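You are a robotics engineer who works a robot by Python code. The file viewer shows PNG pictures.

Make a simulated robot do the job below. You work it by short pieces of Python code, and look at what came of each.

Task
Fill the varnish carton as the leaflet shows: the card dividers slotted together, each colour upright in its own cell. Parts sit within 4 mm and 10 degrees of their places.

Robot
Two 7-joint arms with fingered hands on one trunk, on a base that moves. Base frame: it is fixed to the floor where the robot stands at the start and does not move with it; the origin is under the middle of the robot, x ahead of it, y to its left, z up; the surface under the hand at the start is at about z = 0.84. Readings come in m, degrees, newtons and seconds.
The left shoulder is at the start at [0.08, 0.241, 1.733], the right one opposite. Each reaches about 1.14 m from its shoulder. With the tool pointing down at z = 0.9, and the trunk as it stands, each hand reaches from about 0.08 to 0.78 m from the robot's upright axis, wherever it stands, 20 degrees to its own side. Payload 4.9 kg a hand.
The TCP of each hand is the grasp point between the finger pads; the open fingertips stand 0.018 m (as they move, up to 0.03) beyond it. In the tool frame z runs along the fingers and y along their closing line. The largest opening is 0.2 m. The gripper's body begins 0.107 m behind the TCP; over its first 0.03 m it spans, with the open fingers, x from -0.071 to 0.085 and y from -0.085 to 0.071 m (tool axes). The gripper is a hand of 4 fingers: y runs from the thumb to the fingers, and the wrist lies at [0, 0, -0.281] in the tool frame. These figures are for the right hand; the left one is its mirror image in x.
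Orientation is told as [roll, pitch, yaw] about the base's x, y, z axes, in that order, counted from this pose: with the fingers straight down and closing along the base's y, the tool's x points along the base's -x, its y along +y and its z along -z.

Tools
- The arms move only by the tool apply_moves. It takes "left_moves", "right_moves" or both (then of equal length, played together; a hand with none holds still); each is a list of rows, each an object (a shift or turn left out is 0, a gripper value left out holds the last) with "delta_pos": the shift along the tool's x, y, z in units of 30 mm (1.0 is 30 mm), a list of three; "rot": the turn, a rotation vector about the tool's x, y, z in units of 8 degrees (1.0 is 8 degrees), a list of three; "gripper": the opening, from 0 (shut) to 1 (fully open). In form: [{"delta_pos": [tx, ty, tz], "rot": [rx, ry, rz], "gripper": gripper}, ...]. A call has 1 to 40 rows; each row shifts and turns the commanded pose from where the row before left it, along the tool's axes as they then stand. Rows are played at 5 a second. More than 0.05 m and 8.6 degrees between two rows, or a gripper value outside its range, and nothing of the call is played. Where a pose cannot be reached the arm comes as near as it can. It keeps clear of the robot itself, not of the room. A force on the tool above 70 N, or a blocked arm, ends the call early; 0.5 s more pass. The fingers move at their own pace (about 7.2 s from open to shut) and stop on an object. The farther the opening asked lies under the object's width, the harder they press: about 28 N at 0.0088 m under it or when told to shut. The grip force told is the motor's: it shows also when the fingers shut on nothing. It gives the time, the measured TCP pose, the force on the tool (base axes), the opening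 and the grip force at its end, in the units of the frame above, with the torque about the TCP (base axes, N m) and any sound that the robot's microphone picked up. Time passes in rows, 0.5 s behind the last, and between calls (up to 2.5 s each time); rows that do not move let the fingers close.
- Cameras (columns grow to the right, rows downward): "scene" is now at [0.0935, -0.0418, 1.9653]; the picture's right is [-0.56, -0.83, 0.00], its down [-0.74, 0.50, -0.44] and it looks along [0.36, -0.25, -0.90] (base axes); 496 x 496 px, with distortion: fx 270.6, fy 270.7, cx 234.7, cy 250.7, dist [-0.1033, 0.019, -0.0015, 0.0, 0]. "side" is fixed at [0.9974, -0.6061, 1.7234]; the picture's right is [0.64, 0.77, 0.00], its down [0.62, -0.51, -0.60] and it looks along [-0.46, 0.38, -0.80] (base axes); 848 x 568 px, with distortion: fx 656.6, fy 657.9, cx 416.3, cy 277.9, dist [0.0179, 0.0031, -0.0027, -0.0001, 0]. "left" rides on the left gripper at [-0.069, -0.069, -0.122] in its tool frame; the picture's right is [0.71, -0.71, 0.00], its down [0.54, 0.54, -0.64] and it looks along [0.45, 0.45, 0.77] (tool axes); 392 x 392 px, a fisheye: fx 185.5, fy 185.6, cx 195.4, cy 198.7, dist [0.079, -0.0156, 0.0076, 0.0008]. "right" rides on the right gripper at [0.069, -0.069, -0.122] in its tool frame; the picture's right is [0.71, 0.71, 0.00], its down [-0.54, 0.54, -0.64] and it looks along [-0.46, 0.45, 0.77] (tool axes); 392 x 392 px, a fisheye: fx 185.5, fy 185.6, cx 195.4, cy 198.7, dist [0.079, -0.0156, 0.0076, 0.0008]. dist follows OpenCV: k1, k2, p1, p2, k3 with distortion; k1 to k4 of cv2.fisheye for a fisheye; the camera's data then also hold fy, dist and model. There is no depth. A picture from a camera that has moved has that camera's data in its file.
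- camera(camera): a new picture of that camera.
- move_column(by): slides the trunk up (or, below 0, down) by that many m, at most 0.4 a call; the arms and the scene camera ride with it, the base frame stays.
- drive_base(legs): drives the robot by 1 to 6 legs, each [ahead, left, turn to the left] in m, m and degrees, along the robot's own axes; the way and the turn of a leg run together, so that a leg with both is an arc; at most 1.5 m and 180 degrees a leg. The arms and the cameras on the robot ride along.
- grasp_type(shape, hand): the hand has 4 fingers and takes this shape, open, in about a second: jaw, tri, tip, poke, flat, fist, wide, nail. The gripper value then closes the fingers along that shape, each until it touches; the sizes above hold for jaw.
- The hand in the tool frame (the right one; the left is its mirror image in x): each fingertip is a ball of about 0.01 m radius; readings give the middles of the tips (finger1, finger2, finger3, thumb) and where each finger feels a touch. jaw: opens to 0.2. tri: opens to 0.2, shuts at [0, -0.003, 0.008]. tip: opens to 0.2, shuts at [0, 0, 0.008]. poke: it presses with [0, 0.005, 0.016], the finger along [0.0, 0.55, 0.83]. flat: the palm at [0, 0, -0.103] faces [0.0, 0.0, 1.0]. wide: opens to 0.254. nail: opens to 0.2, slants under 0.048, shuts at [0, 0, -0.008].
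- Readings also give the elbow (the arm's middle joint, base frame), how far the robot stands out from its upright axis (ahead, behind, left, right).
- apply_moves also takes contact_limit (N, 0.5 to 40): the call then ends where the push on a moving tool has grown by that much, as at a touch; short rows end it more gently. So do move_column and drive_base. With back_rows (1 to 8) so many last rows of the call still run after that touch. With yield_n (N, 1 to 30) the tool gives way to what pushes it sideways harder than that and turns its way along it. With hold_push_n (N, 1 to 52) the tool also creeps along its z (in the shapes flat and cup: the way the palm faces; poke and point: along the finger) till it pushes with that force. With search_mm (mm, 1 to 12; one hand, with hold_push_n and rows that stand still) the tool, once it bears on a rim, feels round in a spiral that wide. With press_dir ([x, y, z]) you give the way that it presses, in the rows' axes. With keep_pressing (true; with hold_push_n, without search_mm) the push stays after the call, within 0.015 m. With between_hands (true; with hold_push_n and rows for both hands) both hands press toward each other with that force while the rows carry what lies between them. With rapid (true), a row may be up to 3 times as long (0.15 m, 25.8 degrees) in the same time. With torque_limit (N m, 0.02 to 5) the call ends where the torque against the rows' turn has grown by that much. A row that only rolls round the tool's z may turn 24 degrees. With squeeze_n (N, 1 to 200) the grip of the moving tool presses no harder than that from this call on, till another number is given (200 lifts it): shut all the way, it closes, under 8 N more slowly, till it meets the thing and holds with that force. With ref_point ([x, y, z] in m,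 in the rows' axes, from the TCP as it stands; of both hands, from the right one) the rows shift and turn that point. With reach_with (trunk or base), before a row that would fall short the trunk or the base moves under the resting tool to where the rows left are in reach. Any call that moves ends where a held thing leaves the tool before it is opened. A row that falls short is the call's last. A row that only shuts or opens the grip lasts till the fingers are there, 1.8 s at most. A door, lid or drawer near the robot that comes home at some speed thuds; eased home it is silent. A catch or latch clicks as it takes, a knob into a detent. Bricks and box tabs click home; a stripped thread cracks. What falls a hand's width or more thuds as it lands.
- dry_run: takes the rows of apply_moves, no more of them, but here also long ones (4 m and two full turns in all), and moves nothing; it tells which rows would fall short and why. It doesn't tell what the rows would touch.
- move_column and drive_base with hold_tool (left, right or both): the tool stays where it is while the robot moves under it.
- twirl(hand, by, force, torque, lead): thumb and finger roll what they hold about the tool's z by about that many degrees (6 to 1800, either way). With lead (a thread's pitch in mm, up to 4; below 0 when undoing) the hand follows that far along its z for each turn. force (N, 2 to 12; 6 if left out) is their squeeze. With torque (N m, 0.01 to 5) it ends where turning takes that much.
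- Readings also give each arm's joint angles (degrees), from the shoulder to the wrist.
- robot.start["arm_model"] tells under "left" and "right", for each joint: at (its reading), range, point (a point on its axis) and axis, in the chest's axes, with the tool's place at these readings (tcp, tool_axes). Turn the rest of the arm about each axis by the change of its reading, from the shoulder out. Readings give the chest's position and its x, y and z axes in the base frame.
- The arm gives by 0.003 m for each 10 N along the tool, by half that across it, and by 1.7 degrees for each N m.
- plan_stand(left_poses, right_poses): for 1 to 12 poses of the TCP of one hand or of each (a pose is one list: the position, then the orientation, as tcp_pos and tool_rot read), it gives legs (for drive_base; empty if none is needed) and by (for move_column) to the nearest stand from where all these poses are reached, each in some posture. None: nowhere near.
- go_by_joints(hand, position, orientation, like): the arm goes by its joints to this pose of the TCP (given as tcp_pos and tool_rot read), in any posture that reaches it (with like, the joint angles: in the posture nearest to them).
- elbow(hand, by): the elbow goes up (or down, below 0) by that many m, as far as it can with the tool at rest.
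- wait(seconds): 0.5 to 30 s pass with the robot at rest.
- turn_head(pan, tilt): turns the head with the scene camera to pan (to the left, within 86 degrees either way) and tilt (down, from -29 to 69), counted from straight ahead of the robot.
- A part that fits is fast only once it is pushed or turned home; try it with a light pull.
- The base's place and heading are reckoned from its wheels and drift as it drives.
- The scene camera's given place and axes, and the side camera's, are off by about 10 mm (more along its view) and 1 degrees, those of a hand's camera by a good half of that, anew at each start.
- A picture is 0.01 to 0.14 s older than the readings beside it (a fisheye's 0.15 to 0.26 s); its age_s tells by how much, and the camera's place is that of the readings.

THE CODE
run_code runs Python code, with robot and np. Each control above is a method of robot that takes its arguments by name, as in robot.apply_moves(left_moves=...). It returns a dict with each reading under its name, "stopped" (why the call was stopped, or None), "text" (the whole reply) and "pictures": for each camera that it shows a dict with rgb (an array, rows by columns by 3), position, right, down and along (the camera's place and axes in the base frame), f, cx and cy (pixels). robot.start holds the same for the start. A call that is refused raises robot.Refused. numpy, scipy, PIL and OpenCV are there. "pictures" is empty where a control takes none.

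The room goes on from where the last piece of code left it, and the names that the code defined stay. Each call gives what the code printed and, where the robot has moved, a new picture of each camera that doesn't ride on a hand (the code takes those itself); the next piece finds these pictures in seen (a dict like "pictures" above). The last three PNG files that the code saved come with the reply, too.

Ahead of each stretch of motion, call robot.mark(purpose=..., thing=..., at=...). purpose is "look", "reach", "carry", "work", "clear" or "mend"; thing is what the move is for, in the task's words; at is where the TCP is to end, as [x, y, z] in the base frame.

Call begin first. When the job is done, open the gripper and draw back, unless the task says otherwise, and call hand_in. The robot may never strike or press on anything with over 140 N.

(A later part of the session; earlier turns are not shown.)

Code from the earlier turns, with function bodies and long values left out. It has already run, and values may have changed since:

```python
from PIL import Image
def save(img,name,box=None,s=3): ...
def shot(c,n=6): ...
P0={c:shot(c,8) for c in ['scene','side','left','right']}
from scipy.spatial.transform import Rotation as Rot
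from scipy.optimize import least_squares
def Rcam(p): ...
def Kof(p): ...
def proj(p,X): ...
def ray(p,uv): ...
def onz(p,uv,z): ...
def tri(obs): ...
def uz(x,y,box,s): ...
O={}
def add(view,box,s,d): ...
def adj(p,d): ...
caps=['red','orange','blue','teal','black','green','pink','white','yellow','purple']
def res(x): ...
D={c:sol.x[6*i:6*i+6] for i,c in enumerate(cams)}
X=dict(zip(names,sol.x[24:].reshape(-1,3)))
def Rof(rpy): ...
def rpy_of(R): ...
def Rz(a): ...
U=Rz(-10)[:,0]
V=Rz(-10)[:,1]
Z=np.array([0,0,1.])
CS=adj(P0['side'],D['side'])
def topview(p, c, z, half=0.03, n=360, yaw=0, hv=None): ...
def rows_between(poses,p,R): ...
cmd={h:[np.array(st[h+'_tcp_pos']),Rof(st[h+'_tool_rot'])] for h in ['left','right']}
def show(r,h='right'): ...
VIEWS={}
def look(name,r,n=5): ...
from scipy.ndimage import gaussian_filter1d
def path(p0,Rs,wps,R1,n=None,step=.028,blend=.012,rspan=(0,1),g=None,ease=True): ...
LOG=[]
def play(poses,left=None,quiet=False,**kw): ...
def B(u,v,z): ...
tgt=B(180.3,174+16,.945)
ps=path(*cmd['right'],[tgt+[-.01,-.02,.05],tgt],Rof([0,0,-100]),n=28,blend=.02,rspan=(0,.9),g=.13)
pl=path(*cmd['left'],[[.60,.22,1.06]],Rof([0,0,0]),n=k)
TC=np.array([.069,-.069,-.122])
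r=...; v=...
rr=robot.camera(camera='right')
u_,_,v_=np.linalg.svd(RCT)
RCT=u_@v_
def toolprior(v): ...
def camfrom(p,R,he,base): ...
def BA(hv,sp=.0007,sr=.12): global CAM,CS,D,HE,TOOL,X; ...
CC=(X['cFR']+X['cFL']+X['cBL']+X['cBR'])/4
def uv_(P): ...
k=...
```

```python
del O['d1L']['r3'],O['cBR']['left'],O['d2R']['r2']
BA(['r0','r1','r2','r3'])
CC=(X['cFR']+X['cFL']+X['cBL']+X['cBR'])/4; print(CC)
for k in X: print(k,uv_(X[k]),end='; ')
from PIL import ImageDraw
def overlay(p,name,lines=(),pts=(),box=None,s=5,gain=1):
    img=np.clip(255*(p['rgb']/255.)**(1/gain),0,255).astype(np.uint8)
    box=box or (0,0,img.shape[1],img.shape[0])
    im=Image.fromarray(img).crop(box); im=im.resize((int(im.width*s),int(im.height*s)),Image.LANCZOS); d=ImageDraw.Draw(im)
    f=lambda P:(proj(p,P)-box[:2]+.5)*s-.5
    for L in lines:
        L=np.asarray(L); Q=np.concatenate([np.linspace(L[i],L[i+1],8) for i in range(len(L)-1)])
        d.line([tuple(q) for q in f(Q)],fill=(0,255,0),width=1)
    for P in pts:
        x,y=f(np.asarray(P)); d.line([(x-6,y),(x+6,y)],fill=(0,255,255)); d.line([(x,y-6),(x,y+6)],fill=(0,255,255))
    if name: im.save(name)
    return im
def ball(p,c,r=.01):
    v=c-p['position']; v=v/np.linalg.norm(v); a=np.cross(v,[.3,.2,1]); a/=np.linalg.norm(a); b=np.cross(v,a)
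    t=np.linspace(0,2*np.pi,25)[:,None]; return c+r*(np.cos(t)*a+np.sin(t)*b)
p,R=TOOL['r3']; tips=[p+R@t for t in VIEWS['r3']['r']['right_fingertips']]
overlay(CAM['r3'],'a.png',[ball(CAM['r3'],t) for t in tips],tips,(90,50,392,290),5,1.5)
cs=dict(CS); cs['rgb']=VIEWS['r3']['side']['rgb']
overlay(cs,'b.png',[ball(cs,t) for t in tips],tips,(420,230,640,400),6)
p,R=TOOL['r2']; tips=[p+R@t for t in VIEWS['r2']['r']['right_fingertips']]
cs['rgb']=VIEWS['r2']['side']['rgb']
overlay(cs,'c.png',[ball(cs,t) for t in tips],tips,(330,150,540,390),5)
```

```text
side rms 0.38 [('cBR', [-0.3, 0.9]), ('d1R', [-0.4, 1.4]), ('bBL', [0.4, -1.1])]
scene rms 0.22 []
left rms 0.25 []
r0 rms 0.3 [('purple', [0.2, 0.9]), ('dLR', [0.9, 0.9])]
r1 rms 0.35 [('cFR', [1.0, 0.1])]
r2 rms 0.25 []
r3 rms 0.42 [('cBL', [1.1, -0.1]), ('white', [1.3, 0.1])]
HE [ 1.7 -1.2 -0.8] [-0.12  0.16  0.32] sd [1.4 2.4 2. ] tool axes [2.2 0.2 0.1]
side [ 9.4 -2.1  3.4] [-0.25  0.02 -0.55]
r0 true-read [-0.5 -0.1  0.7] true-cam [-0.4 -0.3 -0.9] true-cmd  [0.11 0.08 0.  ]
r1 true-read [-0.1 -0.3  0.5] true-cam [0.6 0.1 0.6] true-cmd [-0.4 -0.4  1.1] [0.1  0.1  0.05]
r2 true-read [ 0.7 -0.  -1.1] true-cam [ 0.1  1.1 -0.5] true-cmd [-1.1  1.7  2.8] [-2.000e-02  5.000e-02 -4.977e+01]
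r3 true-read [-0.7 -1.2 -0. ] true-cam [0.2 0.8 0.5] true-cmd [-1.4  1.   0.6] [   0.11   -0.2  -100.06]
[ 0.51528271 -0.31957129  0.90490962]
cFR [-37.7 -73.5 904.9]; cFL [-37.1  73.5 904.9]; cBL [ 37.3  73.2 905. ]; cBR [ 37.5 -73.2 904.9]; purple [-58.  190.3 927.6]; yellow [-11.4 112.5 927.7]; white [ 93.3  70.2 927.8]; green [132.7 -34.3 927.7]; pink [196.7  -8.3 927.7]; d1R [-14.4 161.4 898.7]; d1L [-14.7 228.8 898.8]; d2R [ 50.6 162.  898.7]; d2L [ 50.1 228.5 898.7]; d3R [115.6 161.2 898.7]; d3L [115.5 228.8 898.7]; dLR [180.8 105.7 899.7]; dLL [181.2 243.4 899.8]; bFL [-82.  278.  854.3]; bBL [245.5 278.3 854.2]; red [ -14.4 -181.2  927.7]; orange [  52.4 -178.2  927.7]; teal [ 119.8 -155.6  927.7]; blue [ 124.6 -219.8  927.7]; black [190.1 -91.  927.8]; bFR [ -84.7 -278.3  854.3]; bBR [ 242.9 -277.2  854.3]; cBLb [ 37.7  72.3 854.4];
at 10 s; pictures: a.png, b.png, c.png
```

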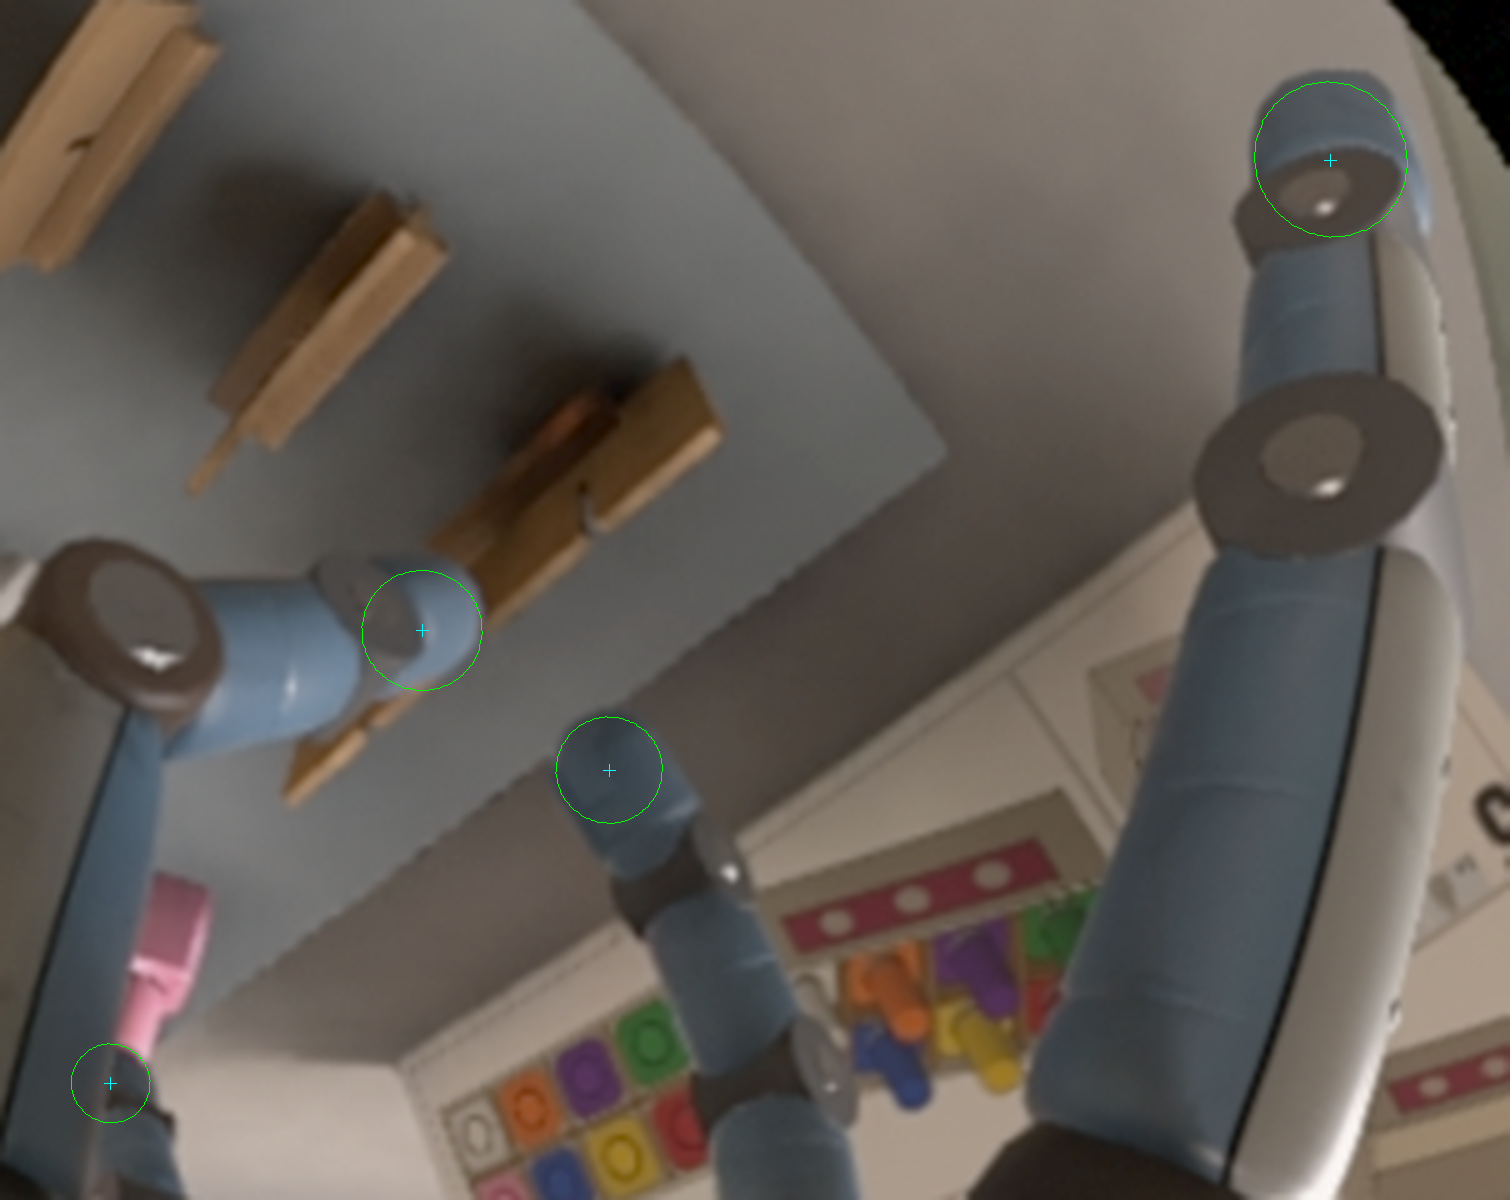

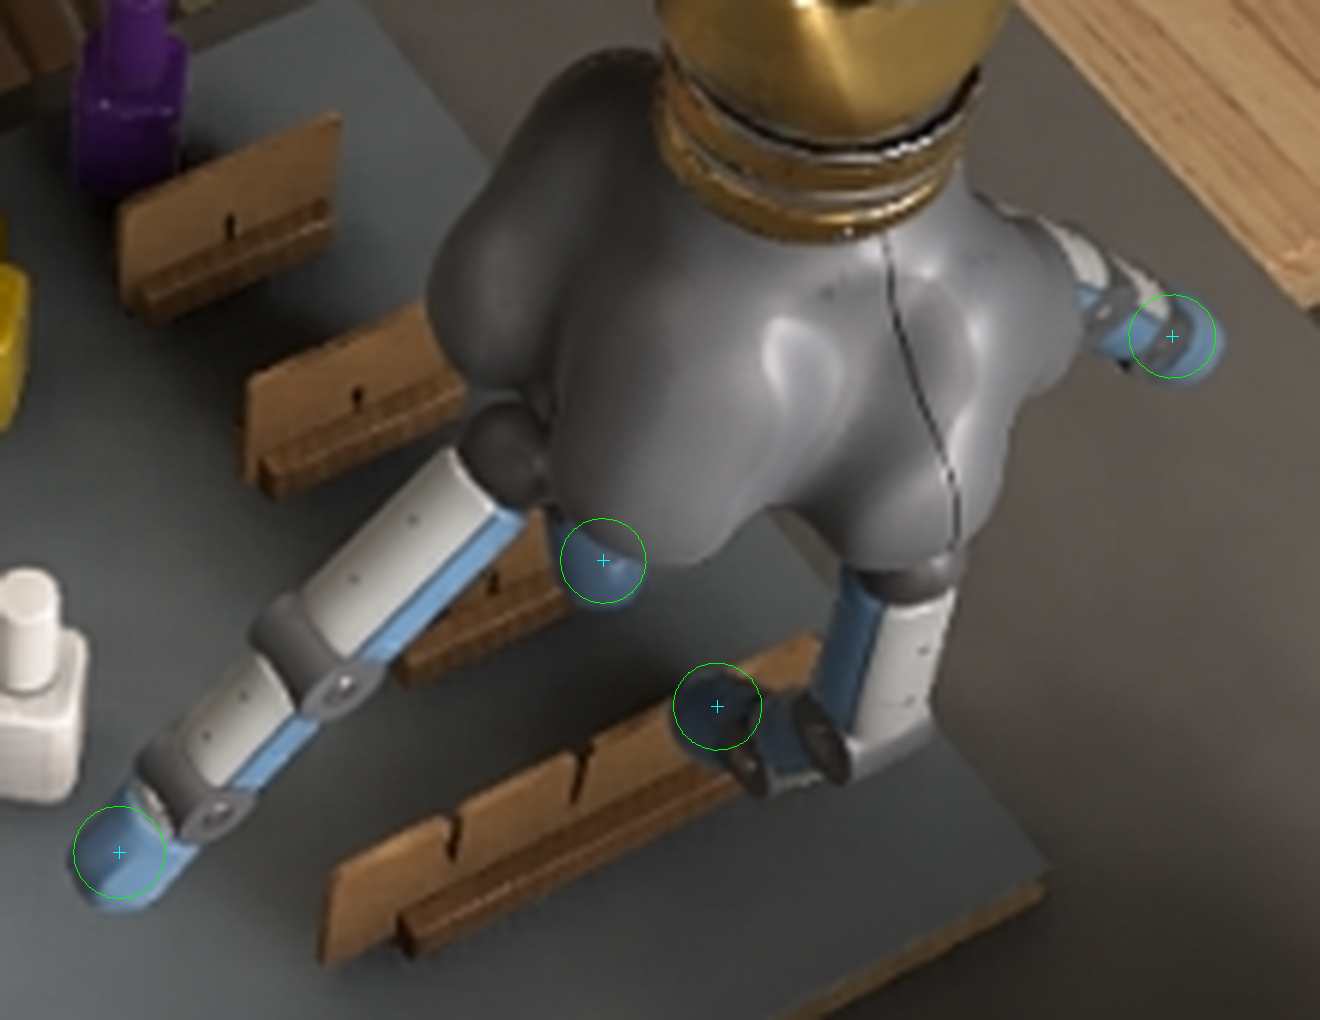

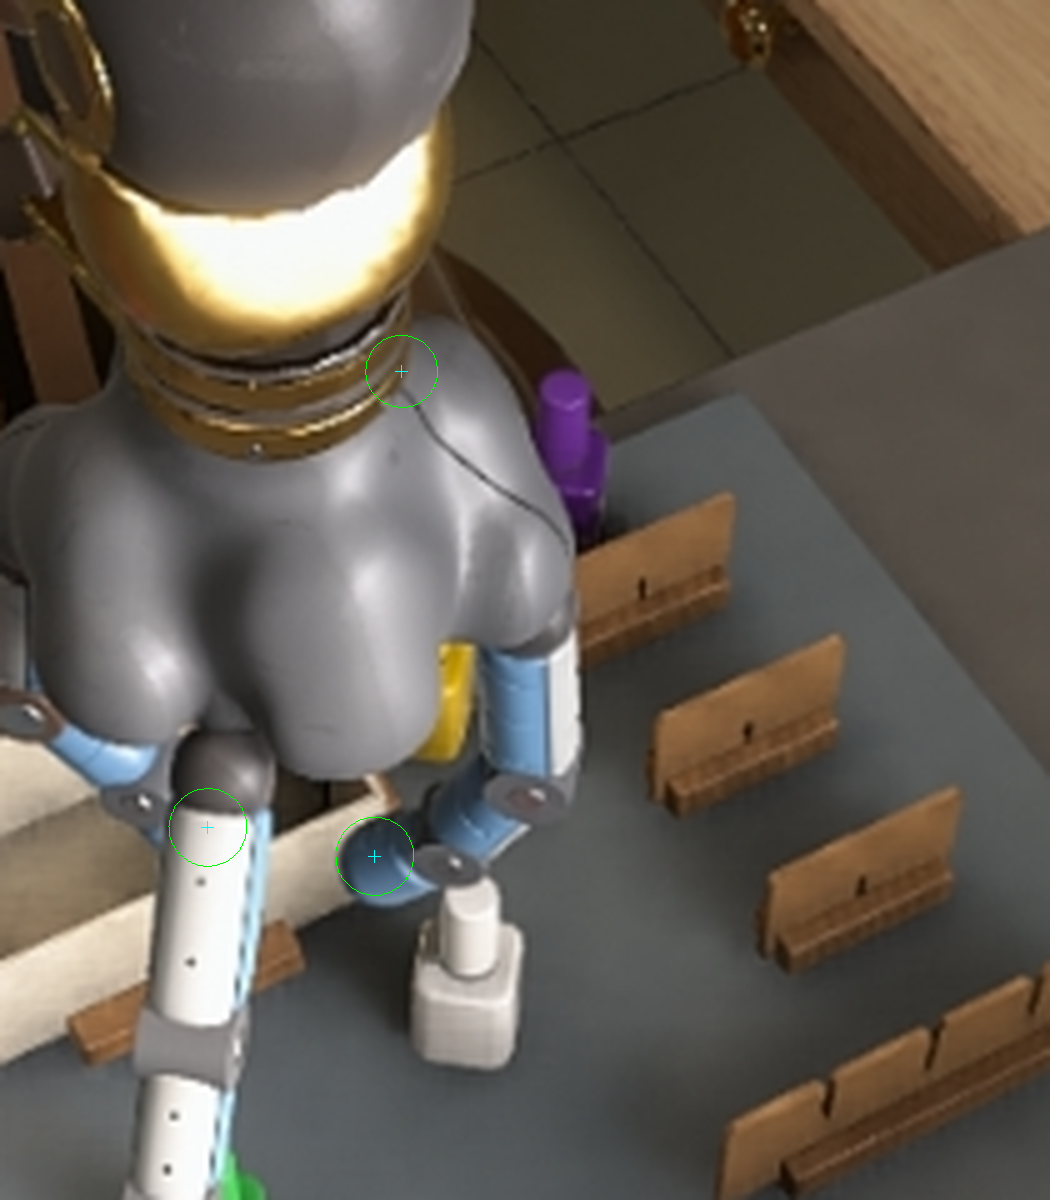

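```python
def onplane(p,uv,P,n):
    v=ray(p,uv); return p['position']+v*((P-p['position'])@n)/(v@n)
p,R=TOOL['r3']
for nm,q,w in [('thumb d',(365,610),.011),('thumb m',(142,613),.0125),('f2 d',(722,860),.011),('f2 m',(825,1070),.0125)]:
    print(nm,(R.T@(onplane(CAM['r3'],uz(*q,(90,50),5),p+R[:,0]*w,R[:,0])-p)*1e3).round(1))
for nm,q,w in [('f1 d',(1315,190),-.011),('f1 m',(1312,455),-.0125)]:
    print(nm,(R.T@(onplane(CAM['r3'],uz(*q,(90,50),5),p+R[:,1]*w,R[:,1])-p)*1e3).round(1))
for nm,q,w in [('f2 d',(745,768),-.011),('f2 m',(820,740),-.0125)]:
    print(nm,(R.T@(onplane(CS,uz(*q,(420,230),6),p+R[:,0]*w,R[:,0])-p)*1e3).round(1))
for nm,q,w in [('f3 d',(218,812),.011),('f3 m',(342,688),.0125),('f3 base',(505,452),0)]:
    print(nm,(R.T@(onplane(CS,uz(*q,(420,230),6),p+R[:,1]*w,R[:,1])-p)*1e3).round(1))
p,R=TOOL['r2']
for nm,q,w in [('f2 d',(449,865),-.011),('f2 m',(527,797),-.0125)]:
    print(nm,(R.T@(onplane(CS,uz(*q,(330,150),5),p+R[:,0]*w,R[:,0])-p)*1e3).round(1))
save(VIEWS['r2']['side']['rgb'],'a.png',(385,260,465,345),12)
overlay(CAM['r2'],'b.png',box=(80,140,290,320),s=6,gain=1.6)
```

```text
thumb d [ 11.  -38.5 -18.2]
thumb m [ 12.5 -63.2 -47.5]
f2 d [ 11.   40.1 -11.8]
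f2 m [ 12.5  57.5 -48.3]
f1 d [128.8 -11.  -33.6]
f1 m [100.5 -12.5 -65.1]
f2 d [-11.   46.3  -7.9]
f2 m [-12.5  64.3 -48.2]
f3 d [-129.    11.   -34.1]
f3 m [-101.6   12.5  -65.4]
f3 base [ -58.   -0. -106.]
f2 d [-11.   43.1 -10.6]
f2 m [-12.5  61.9 -48.2]
at 10 s; pictures: a.png, b.png
```

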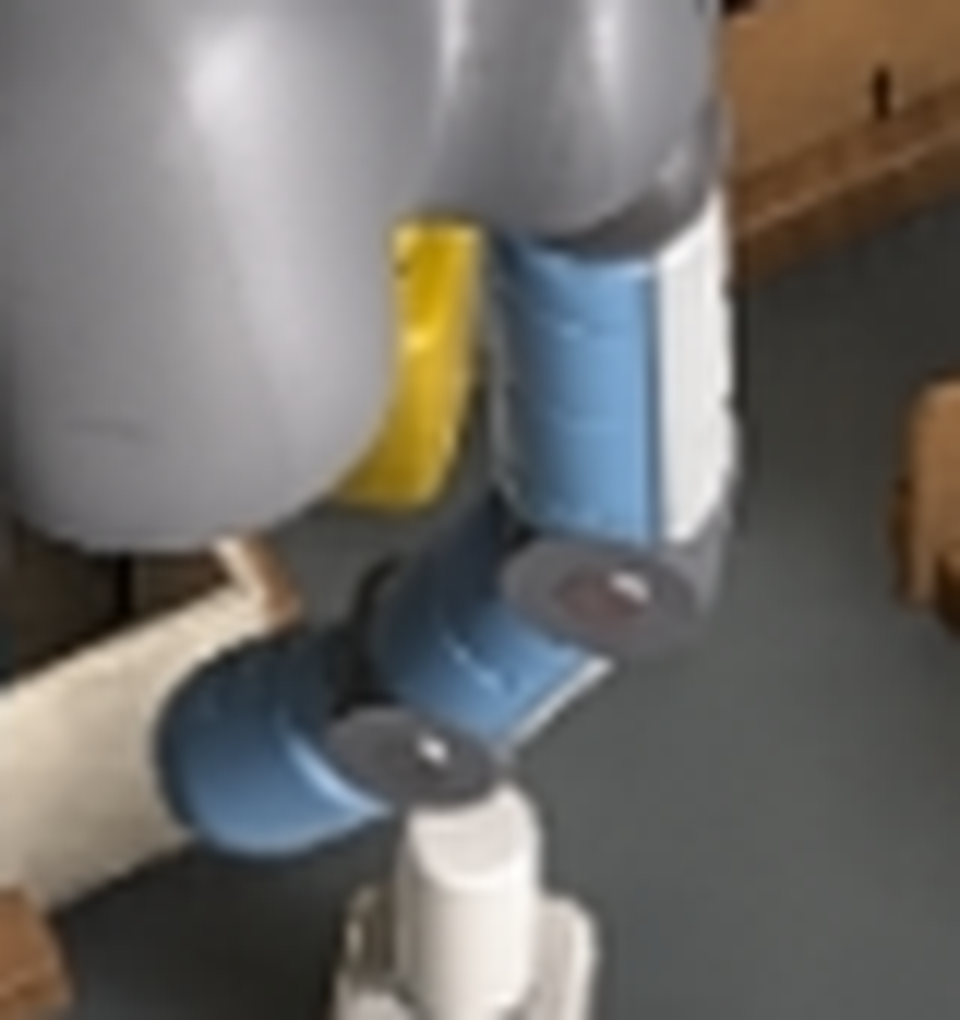

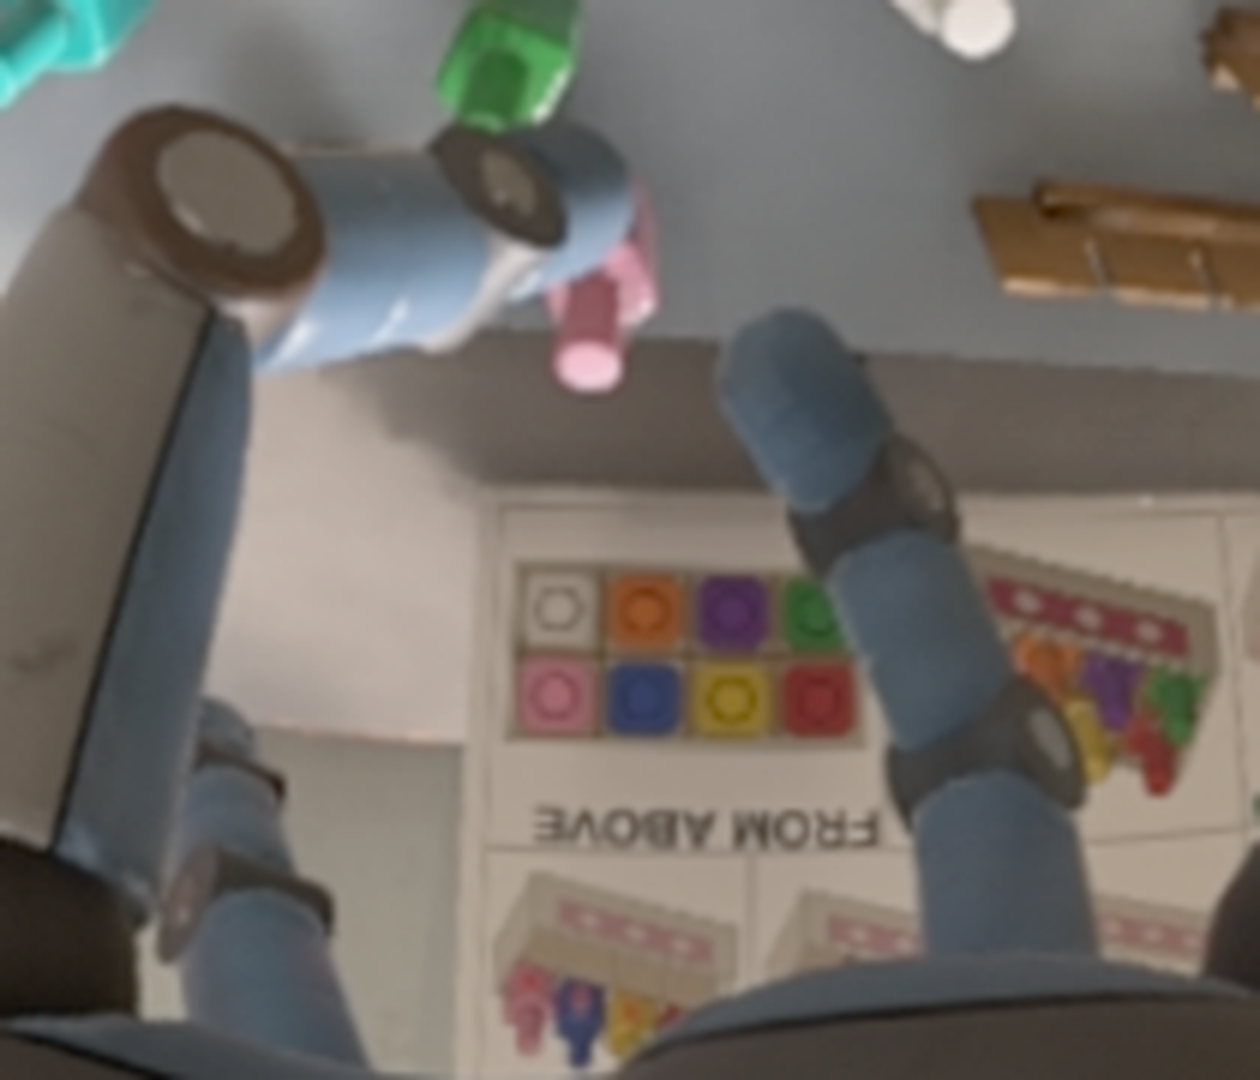

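```python
cmd['right'][0]=cmd['right'][0]+[-.001,.0011,.0012]
G=B(181,174.5+16,.9025)
robot.mark(purpose='reach',thing='long card divider',at=G.tolist())
r=play(path(*cmd['right'],[G],Rof([0,0,-100]),n=5,g=.08),contact_limit=6)
print(r['right_fingertips'])
v=look('r4',r)
def card(c,yaw,L,H=.045,R=None):
    # c: middle of the top edge
    R=Rz(yaw) if R is None else R
    return np.array([c+R@[0,a*L/2,-b*H] for a,b in [(-1,0),(1,0),(1,1),(-1,1),(-1,0)]])
def cam_now(k):
    p,R=toolprior(VIEWS[k]); TOOL[k]=(p,R); CAM[k]=camfrom(p,R,HE,VIEWS[k]['p']); return CAM[k]
def side_of(k):
    cs=dict(CS); cs['rgb']=VIEWS[k]['side']['rgb']; return cs
c=cam_now('r4'); p,R=TOOL['r4']; print(uv_(p),rpy_of(R))
tips=[p+R@t for t in r['right_fingertips']]
Lc=card((X['dLR']+X['dLL'])/2,-10,.139)
overlay(c,'a.png',[Lc]+[ball(c,t) for t in tips],tips,(90,80,310,280),6,1.6)
overlay(side_of('r4'),'b.png',[Lc]+[ball(CS,t) for t in tips],tips,(460,310,590,410),10,1.3)
```

```text
11.8 stop: None | pos [0.7268, -0.1626, 0.9017] rot [0.1, -0.2, -100.1] F [0.3, 0.2, 0.6] M [0.01, -0.02, -0.02] open 0.0156 grip 0.1
   meas-cmd mm [ 0.2  0.8 -0.8] cmd rot [   0.    0. -100.]
    ["right joints allow a turn about the tool's z of: [170.0, -200.0]"]
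[[0.1464, 0.0005, -0.0127], [0.0006, 0.0171, 0.0077], [-0.146, -0.0003, -0.0133], [-0.0003, -0.0178, 0.008]]
[181.4 191.1 902.1] [   0.10382906   -0.18391873 -100.11013819]
at 12 s; pictures: scene, side, a.png, b.png
```

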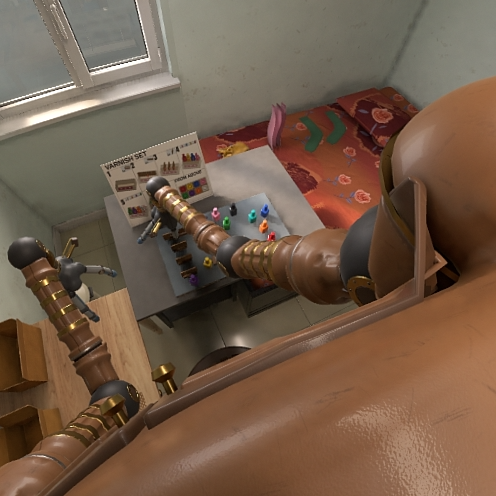

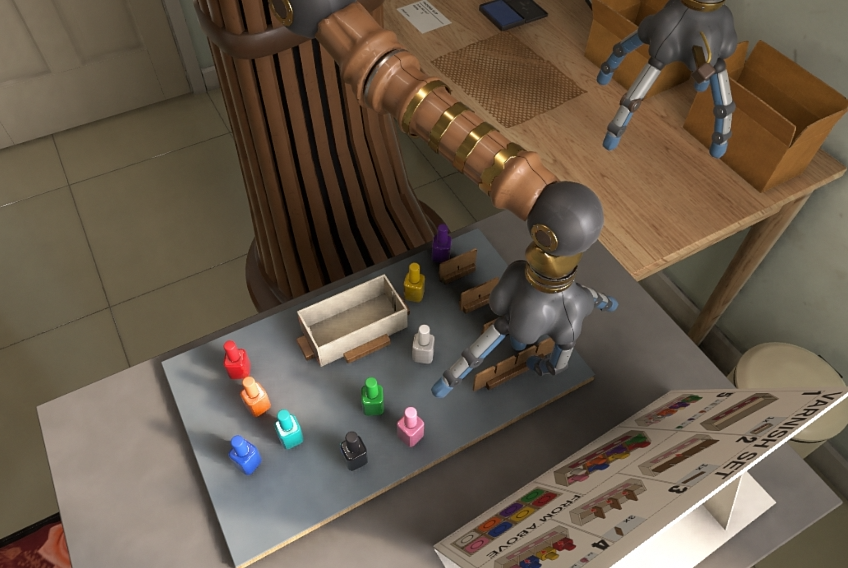

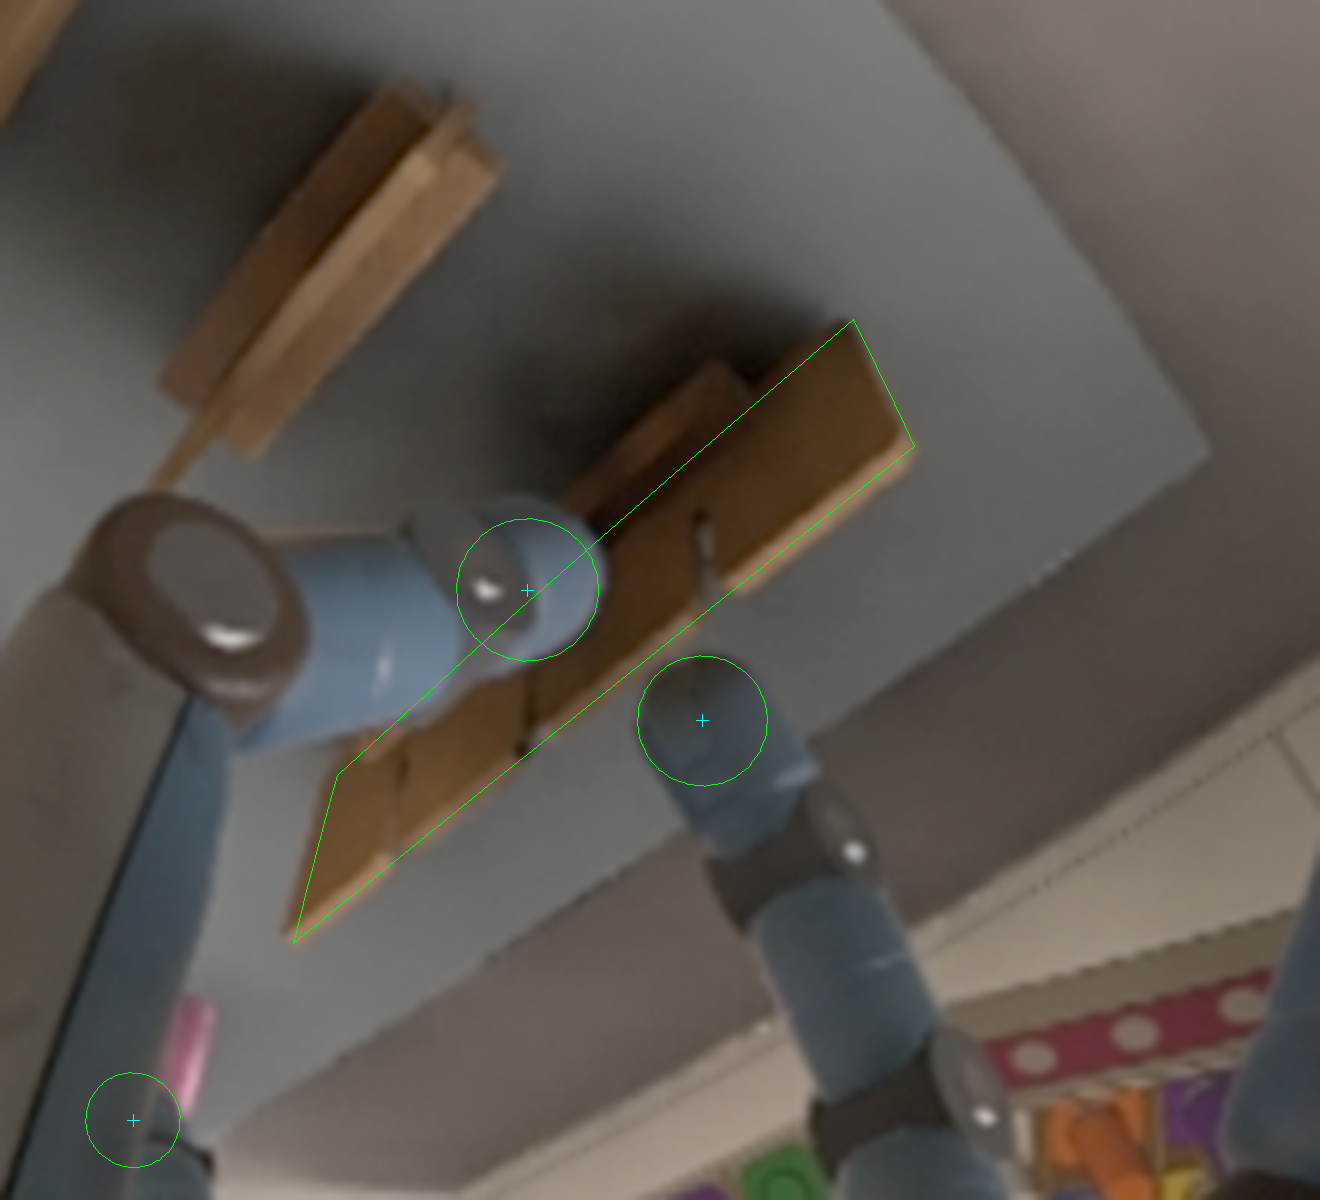

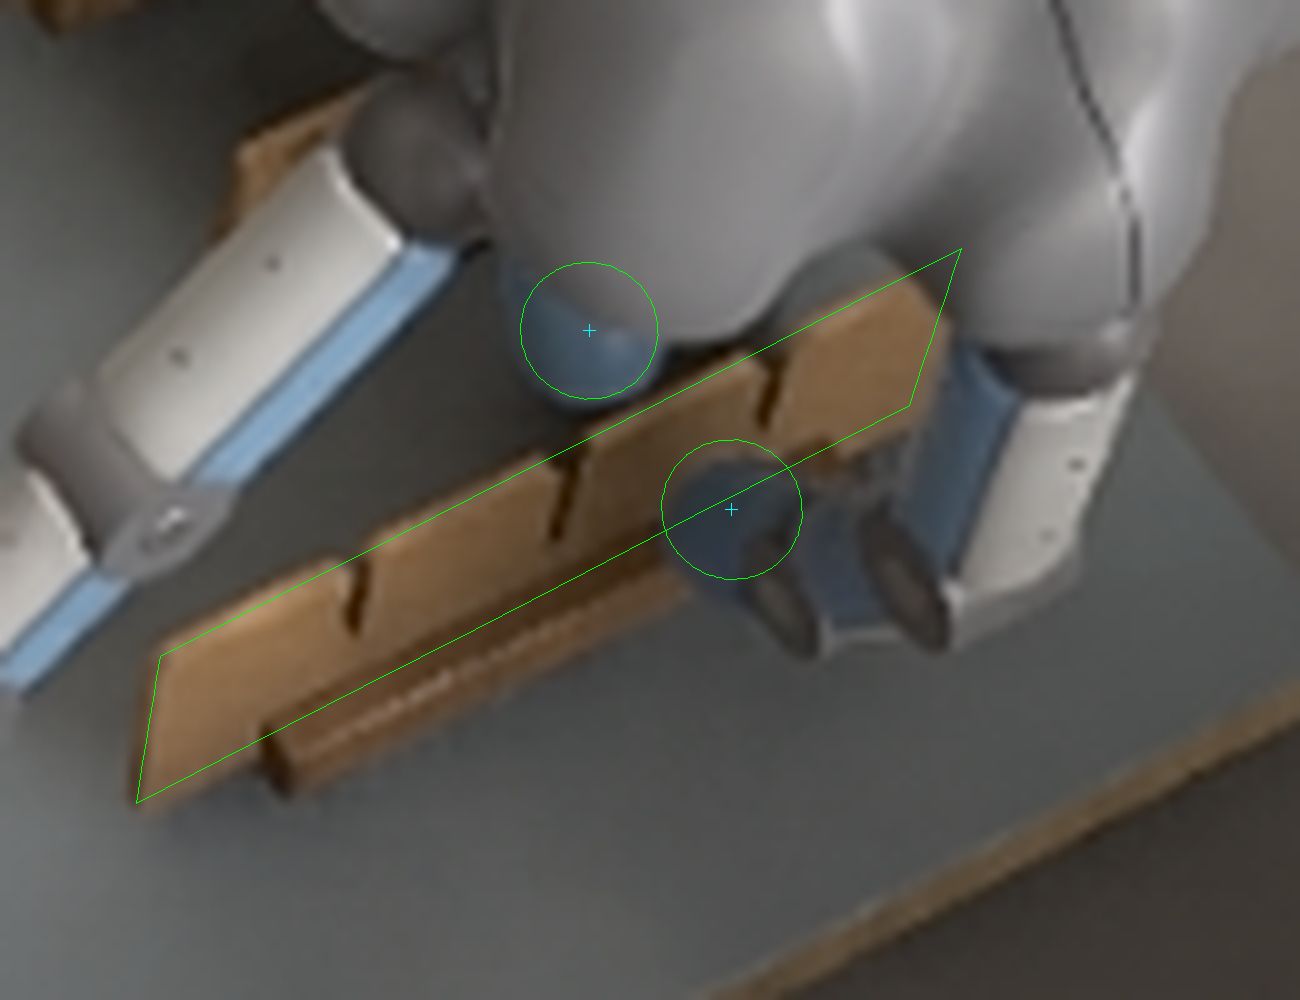

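```python
def still(g,n=1): return [(cmd['right'][0].copy(),cmd['right'][1].copy(),g)]*n
r=play(still(0.,2),squeeze_n=15)
print(r['right_fingertips'],[ (k,r[k]) for k in r if 'touch' in k or 'feel' in k])
v=look('r5',r)
robot.mark(purpose='carry',thing='long card divider',at=B(0,16,.905).tolist())
r=play(path(*cmd['right'],[cmd['right'][0]+Z*.03],cmd['right'][1],n=4))
print(r['right_fingertips'],[ (k,r[k]) for k in r if 'touch' in k or 'feel' in k])
v=look('r6',r)
c=cam_now('r5'); p5,R5=TOOL['r5']
overlay(c,'a.png',[Lc],[],(110,110,270,260),7,1.6)
c=cam_now('r6'); p,R=TOOL['r6']; print(uv_(p5),uv_(p),rpy_of(R))
Lt=(Lc-p5)@R5
overlay(c,'b.png',[p+Lt@R.T],[],(110,110,270,260),7,1.6)
overlay(side_of('r6'),'c.png',[p+Lt@R.T],[],(460,310,590,410),10,1.3)
```

```text
13.1 stop: None | pos [0.7269, -0.1627, 0.9016] rot [0.1, -0.2, -100.1] F [0.2, 0.2, 0.4] M [0.02, 0.02, 0.0] open 0.0001 grip 15.9
   meas-cmd mm [ 0.3  0.7 -0.9] cmd rot [   0.    0. -100.]
    ["right joints allow a turn about the tool's z of: [170.0, -200.0]"]
[[0.1384, 0.0001, -0.0074], [-0.0003, 0.0088, 0.0083], [-0.1393, -0.0006, -0.007], [-0.0006, -0.0065, 0.0073]] [('right_touch', [None, [0.0003, 0.003, 0.0076], None, [0.0006, -0.0006, 0.0077]])]
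14.4 stop: None | pos [0.7282, -0.1629, 0.9325] rot [0.2, -0.1, -100.1] F [-1.2, 0.0, -0.5] M [0.01, 0.0, 0.01] open 0.0001 grip 15.1
   meas-cmd mm [1.6 0.5 0. ] cmd rot [   0.    0. -100.]
    ["right joints allow a turn about the tool's z of: [170.0, -200.0]"]
[[0.1225, 0.0006, 0.0037], [-0.0003, 0.0088, 0.0083], [-0.1211, -0.0002, 0.0045], [-0.0006, -0.0065, 0.0073]] [('right_touch', [None, [0.0, 0.0028, 0.0079], None, [-0.0001, 0.0, 0.0086]])]
[181.5 191.  902.1] [182.1 190.3 932.2] [   0.16347929   -0.15862705 -100.08715651]
at 14 s; pictures: scene, side, a.png, b.png, c.png
```

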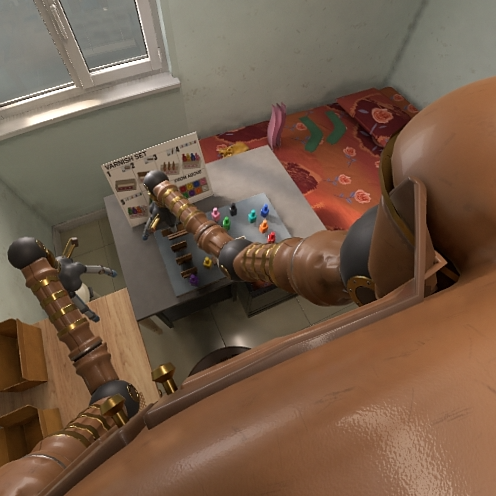

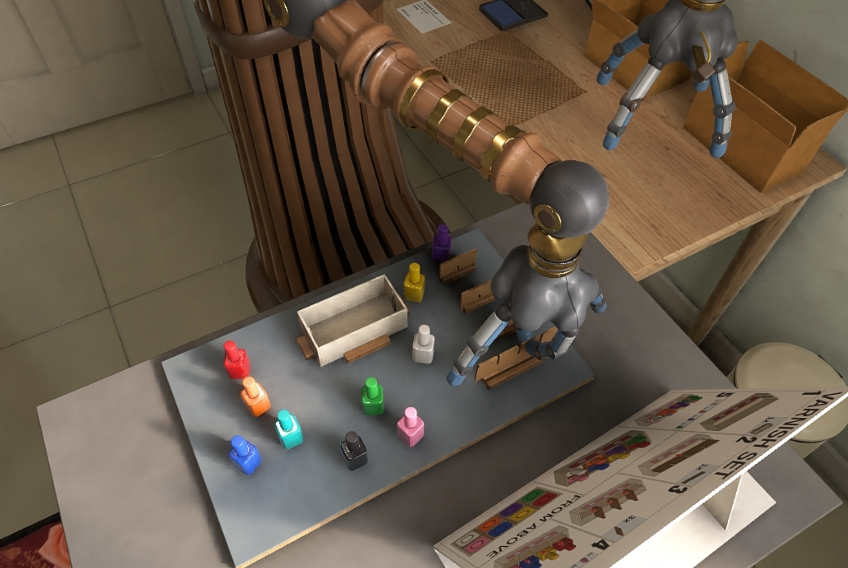

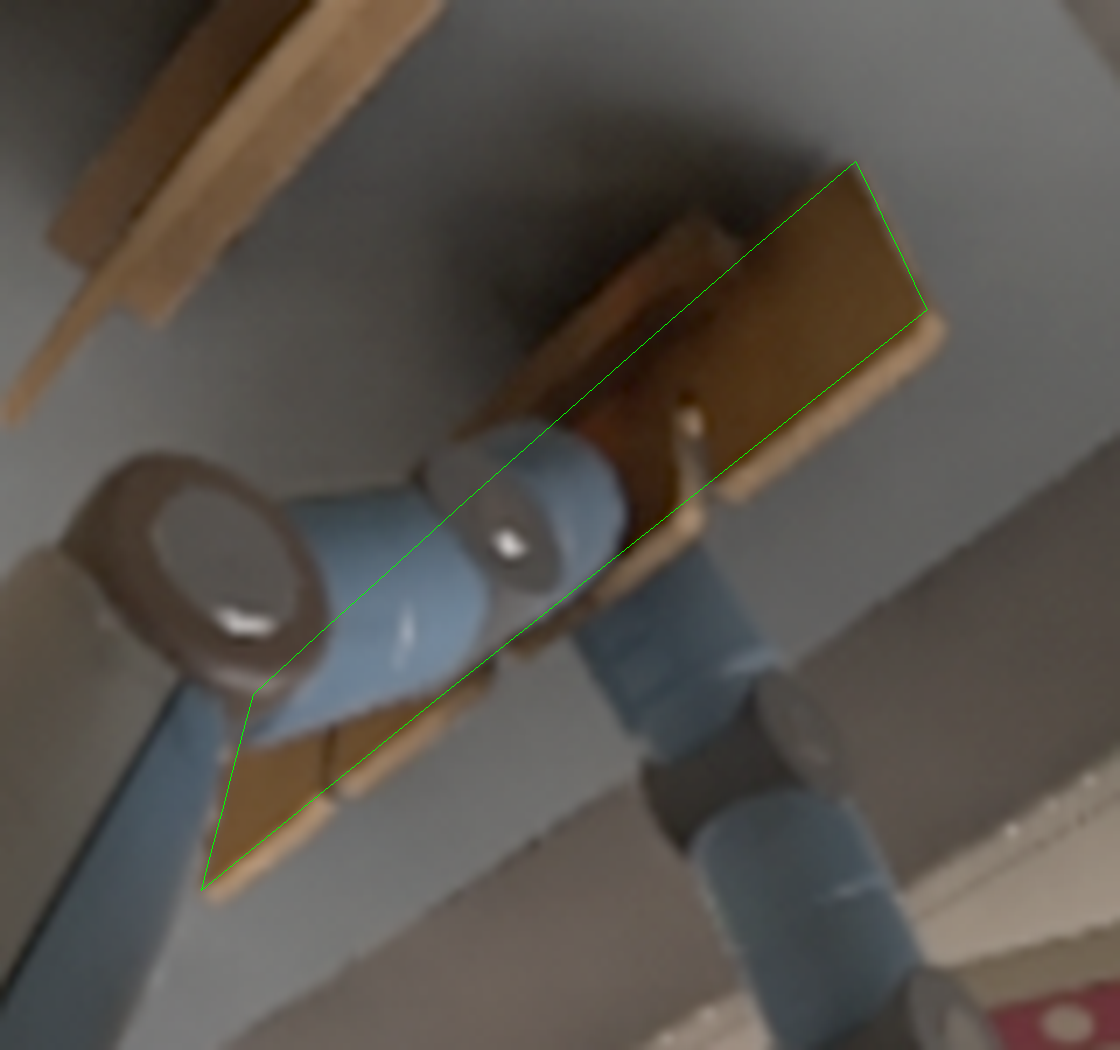

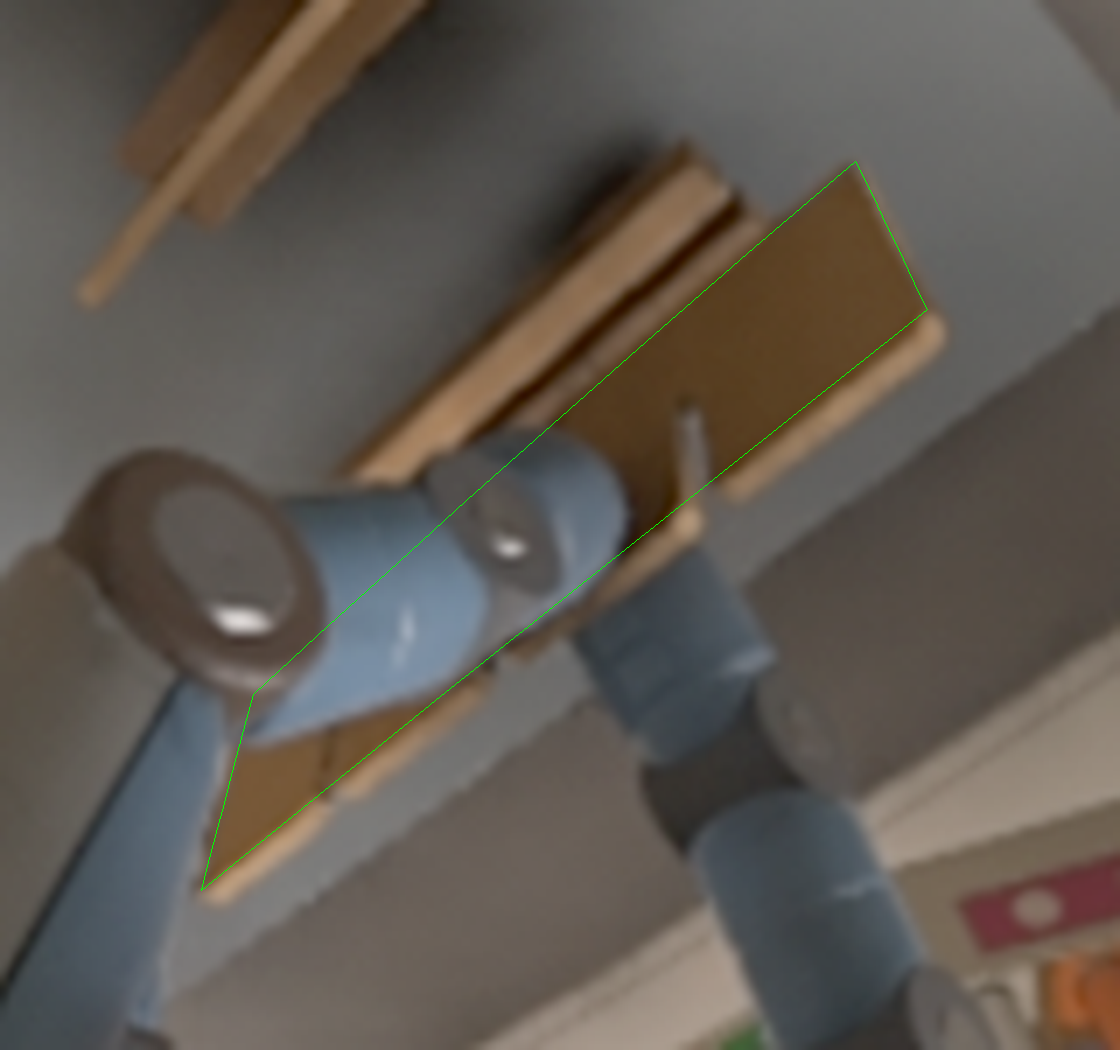

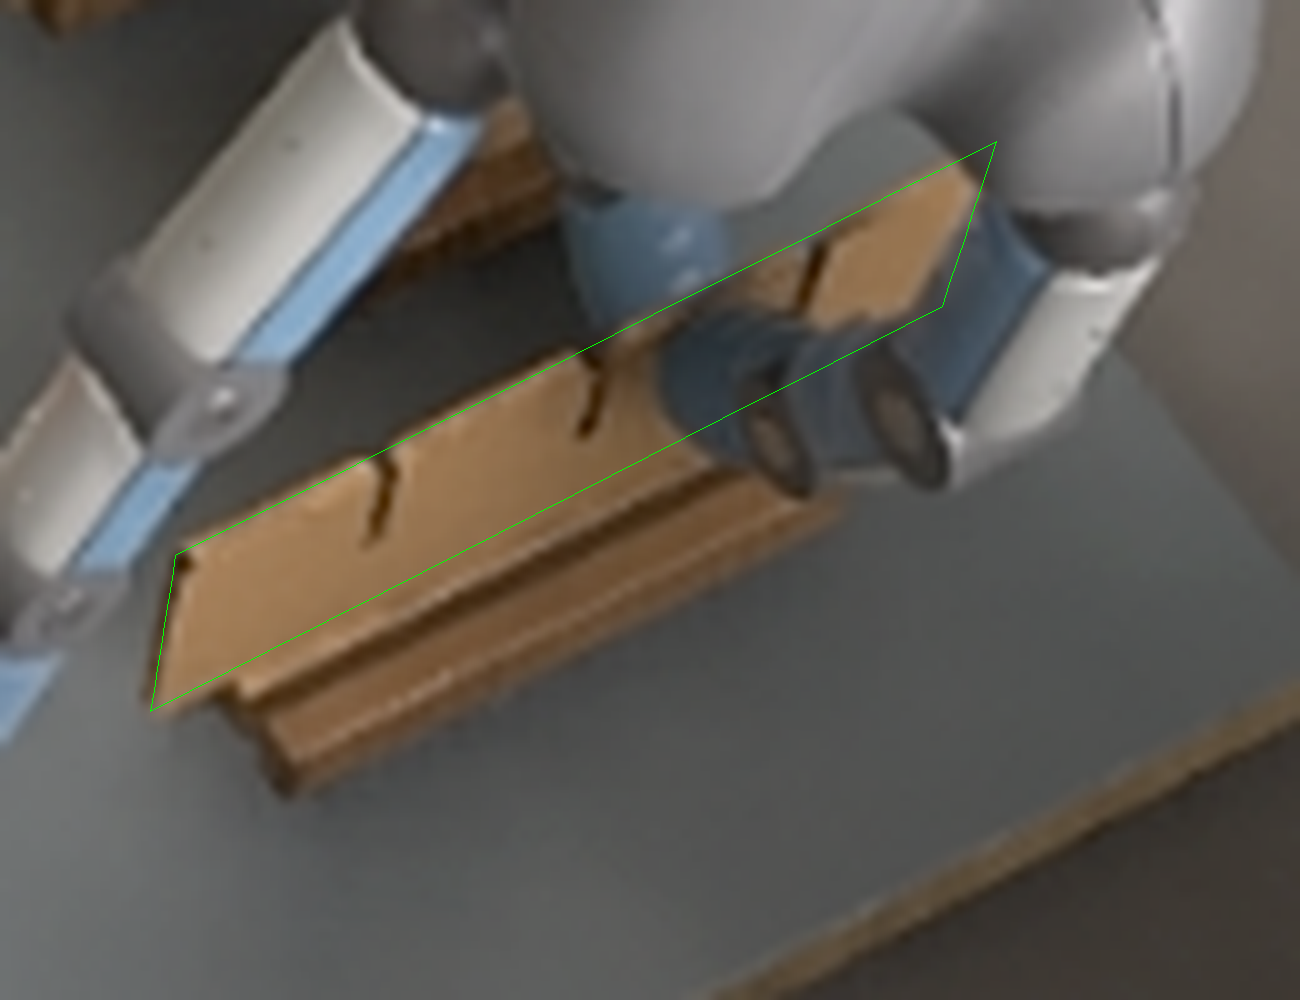

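```python
print(r['text'])
v=look('r6b',r)
save(v['p']['rgb'],'a.png',None,3)
save(VIEWS['r6']['p']['rgb'],'b.png',None,3)
print(robot.dry_run(right_moves=[{'delta_pos':[0,0,0]}])['text'])
```

```text
clock: 14.4
left_tcp_pos: [0.5991, 0.2216, 1.0596]
left_tool_rot: [-0.4, -0.2, -0.2]
left_ft_force: [0.0, -1.1, 0.7]
left_moment: [0.01, 0.02, -0.01]
left_opening: 0.1998
left_finger_force: 0.0
left_shape: jaw
left_fingertips: [[-0.1103, 0.0001, 0.0078], [-0.0003, 0.1102, 0.0079], [0.1096, -0.0002, 0.0083], [-0.0002, -0.1097, 0.0078]]
left_joint angles: [-23.3, 10.2, 24.4, 102.2, -4.1, -111.0, 87.7]
left_elbow: [0.1921, 0.2116, 1.2309]
right_tcp_pos: [0.7282, -0.1629, 0.9325]
right_tool_rot: [0.2, -0.1, -100.1]
right_ft_force: [-1.2, 0.0, -0.5]
right_moment: [0.01, 0.0, 0.01]
right_opening: 0.0001
right_finger_force: 15.1
right_shape: tip
right_fingertips: [[0.1225, 0.0006, 0.0037], [-0.0003, 0.0088, 0.0083], [-0.1211, -0.0002, 0.0045], [-0.0006, -0.0065, 0.0073]]
right_touch: [-, [0.0, 0.0028, 0.0079], -, [-0.0001, 0.0, 0.0086]]
right_joint angles: [-6.8, 26.5, -0.4, 60.3, 0.0, -86.4, 17.2]
right_elbow: [0.3174, -0.2136, 1.2819]
right joints allow a turn about the tool's z of: [170.0, -200.0]
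trunk travel left (down, up): [-0.681, 0.159]
robot x, y, heading: [0.0023, 0.0042, -0.1]
stands out: [0.799, 0.3, 0.344, 0.328]
chest position: [0.0074, -0.0005, 1.6636]
chest axes: [[1.0, 0.0, -0.0041], [0.0, 1.0, -0.0001], [0.0041, 0.0001, 1.0]]
head pan, tilt: [-34.2, 63.8]
every row is in reach
right fingertips at the last pose, as now bent (base frame): [[0.748, -0.043, 0.929], [0.735, -0.165, 0.925], [0.705, -0.283, 0.93], [0.72, -0.162, 0.926]]
at 14 s; pictures: scene, side, a.png, b.png
```

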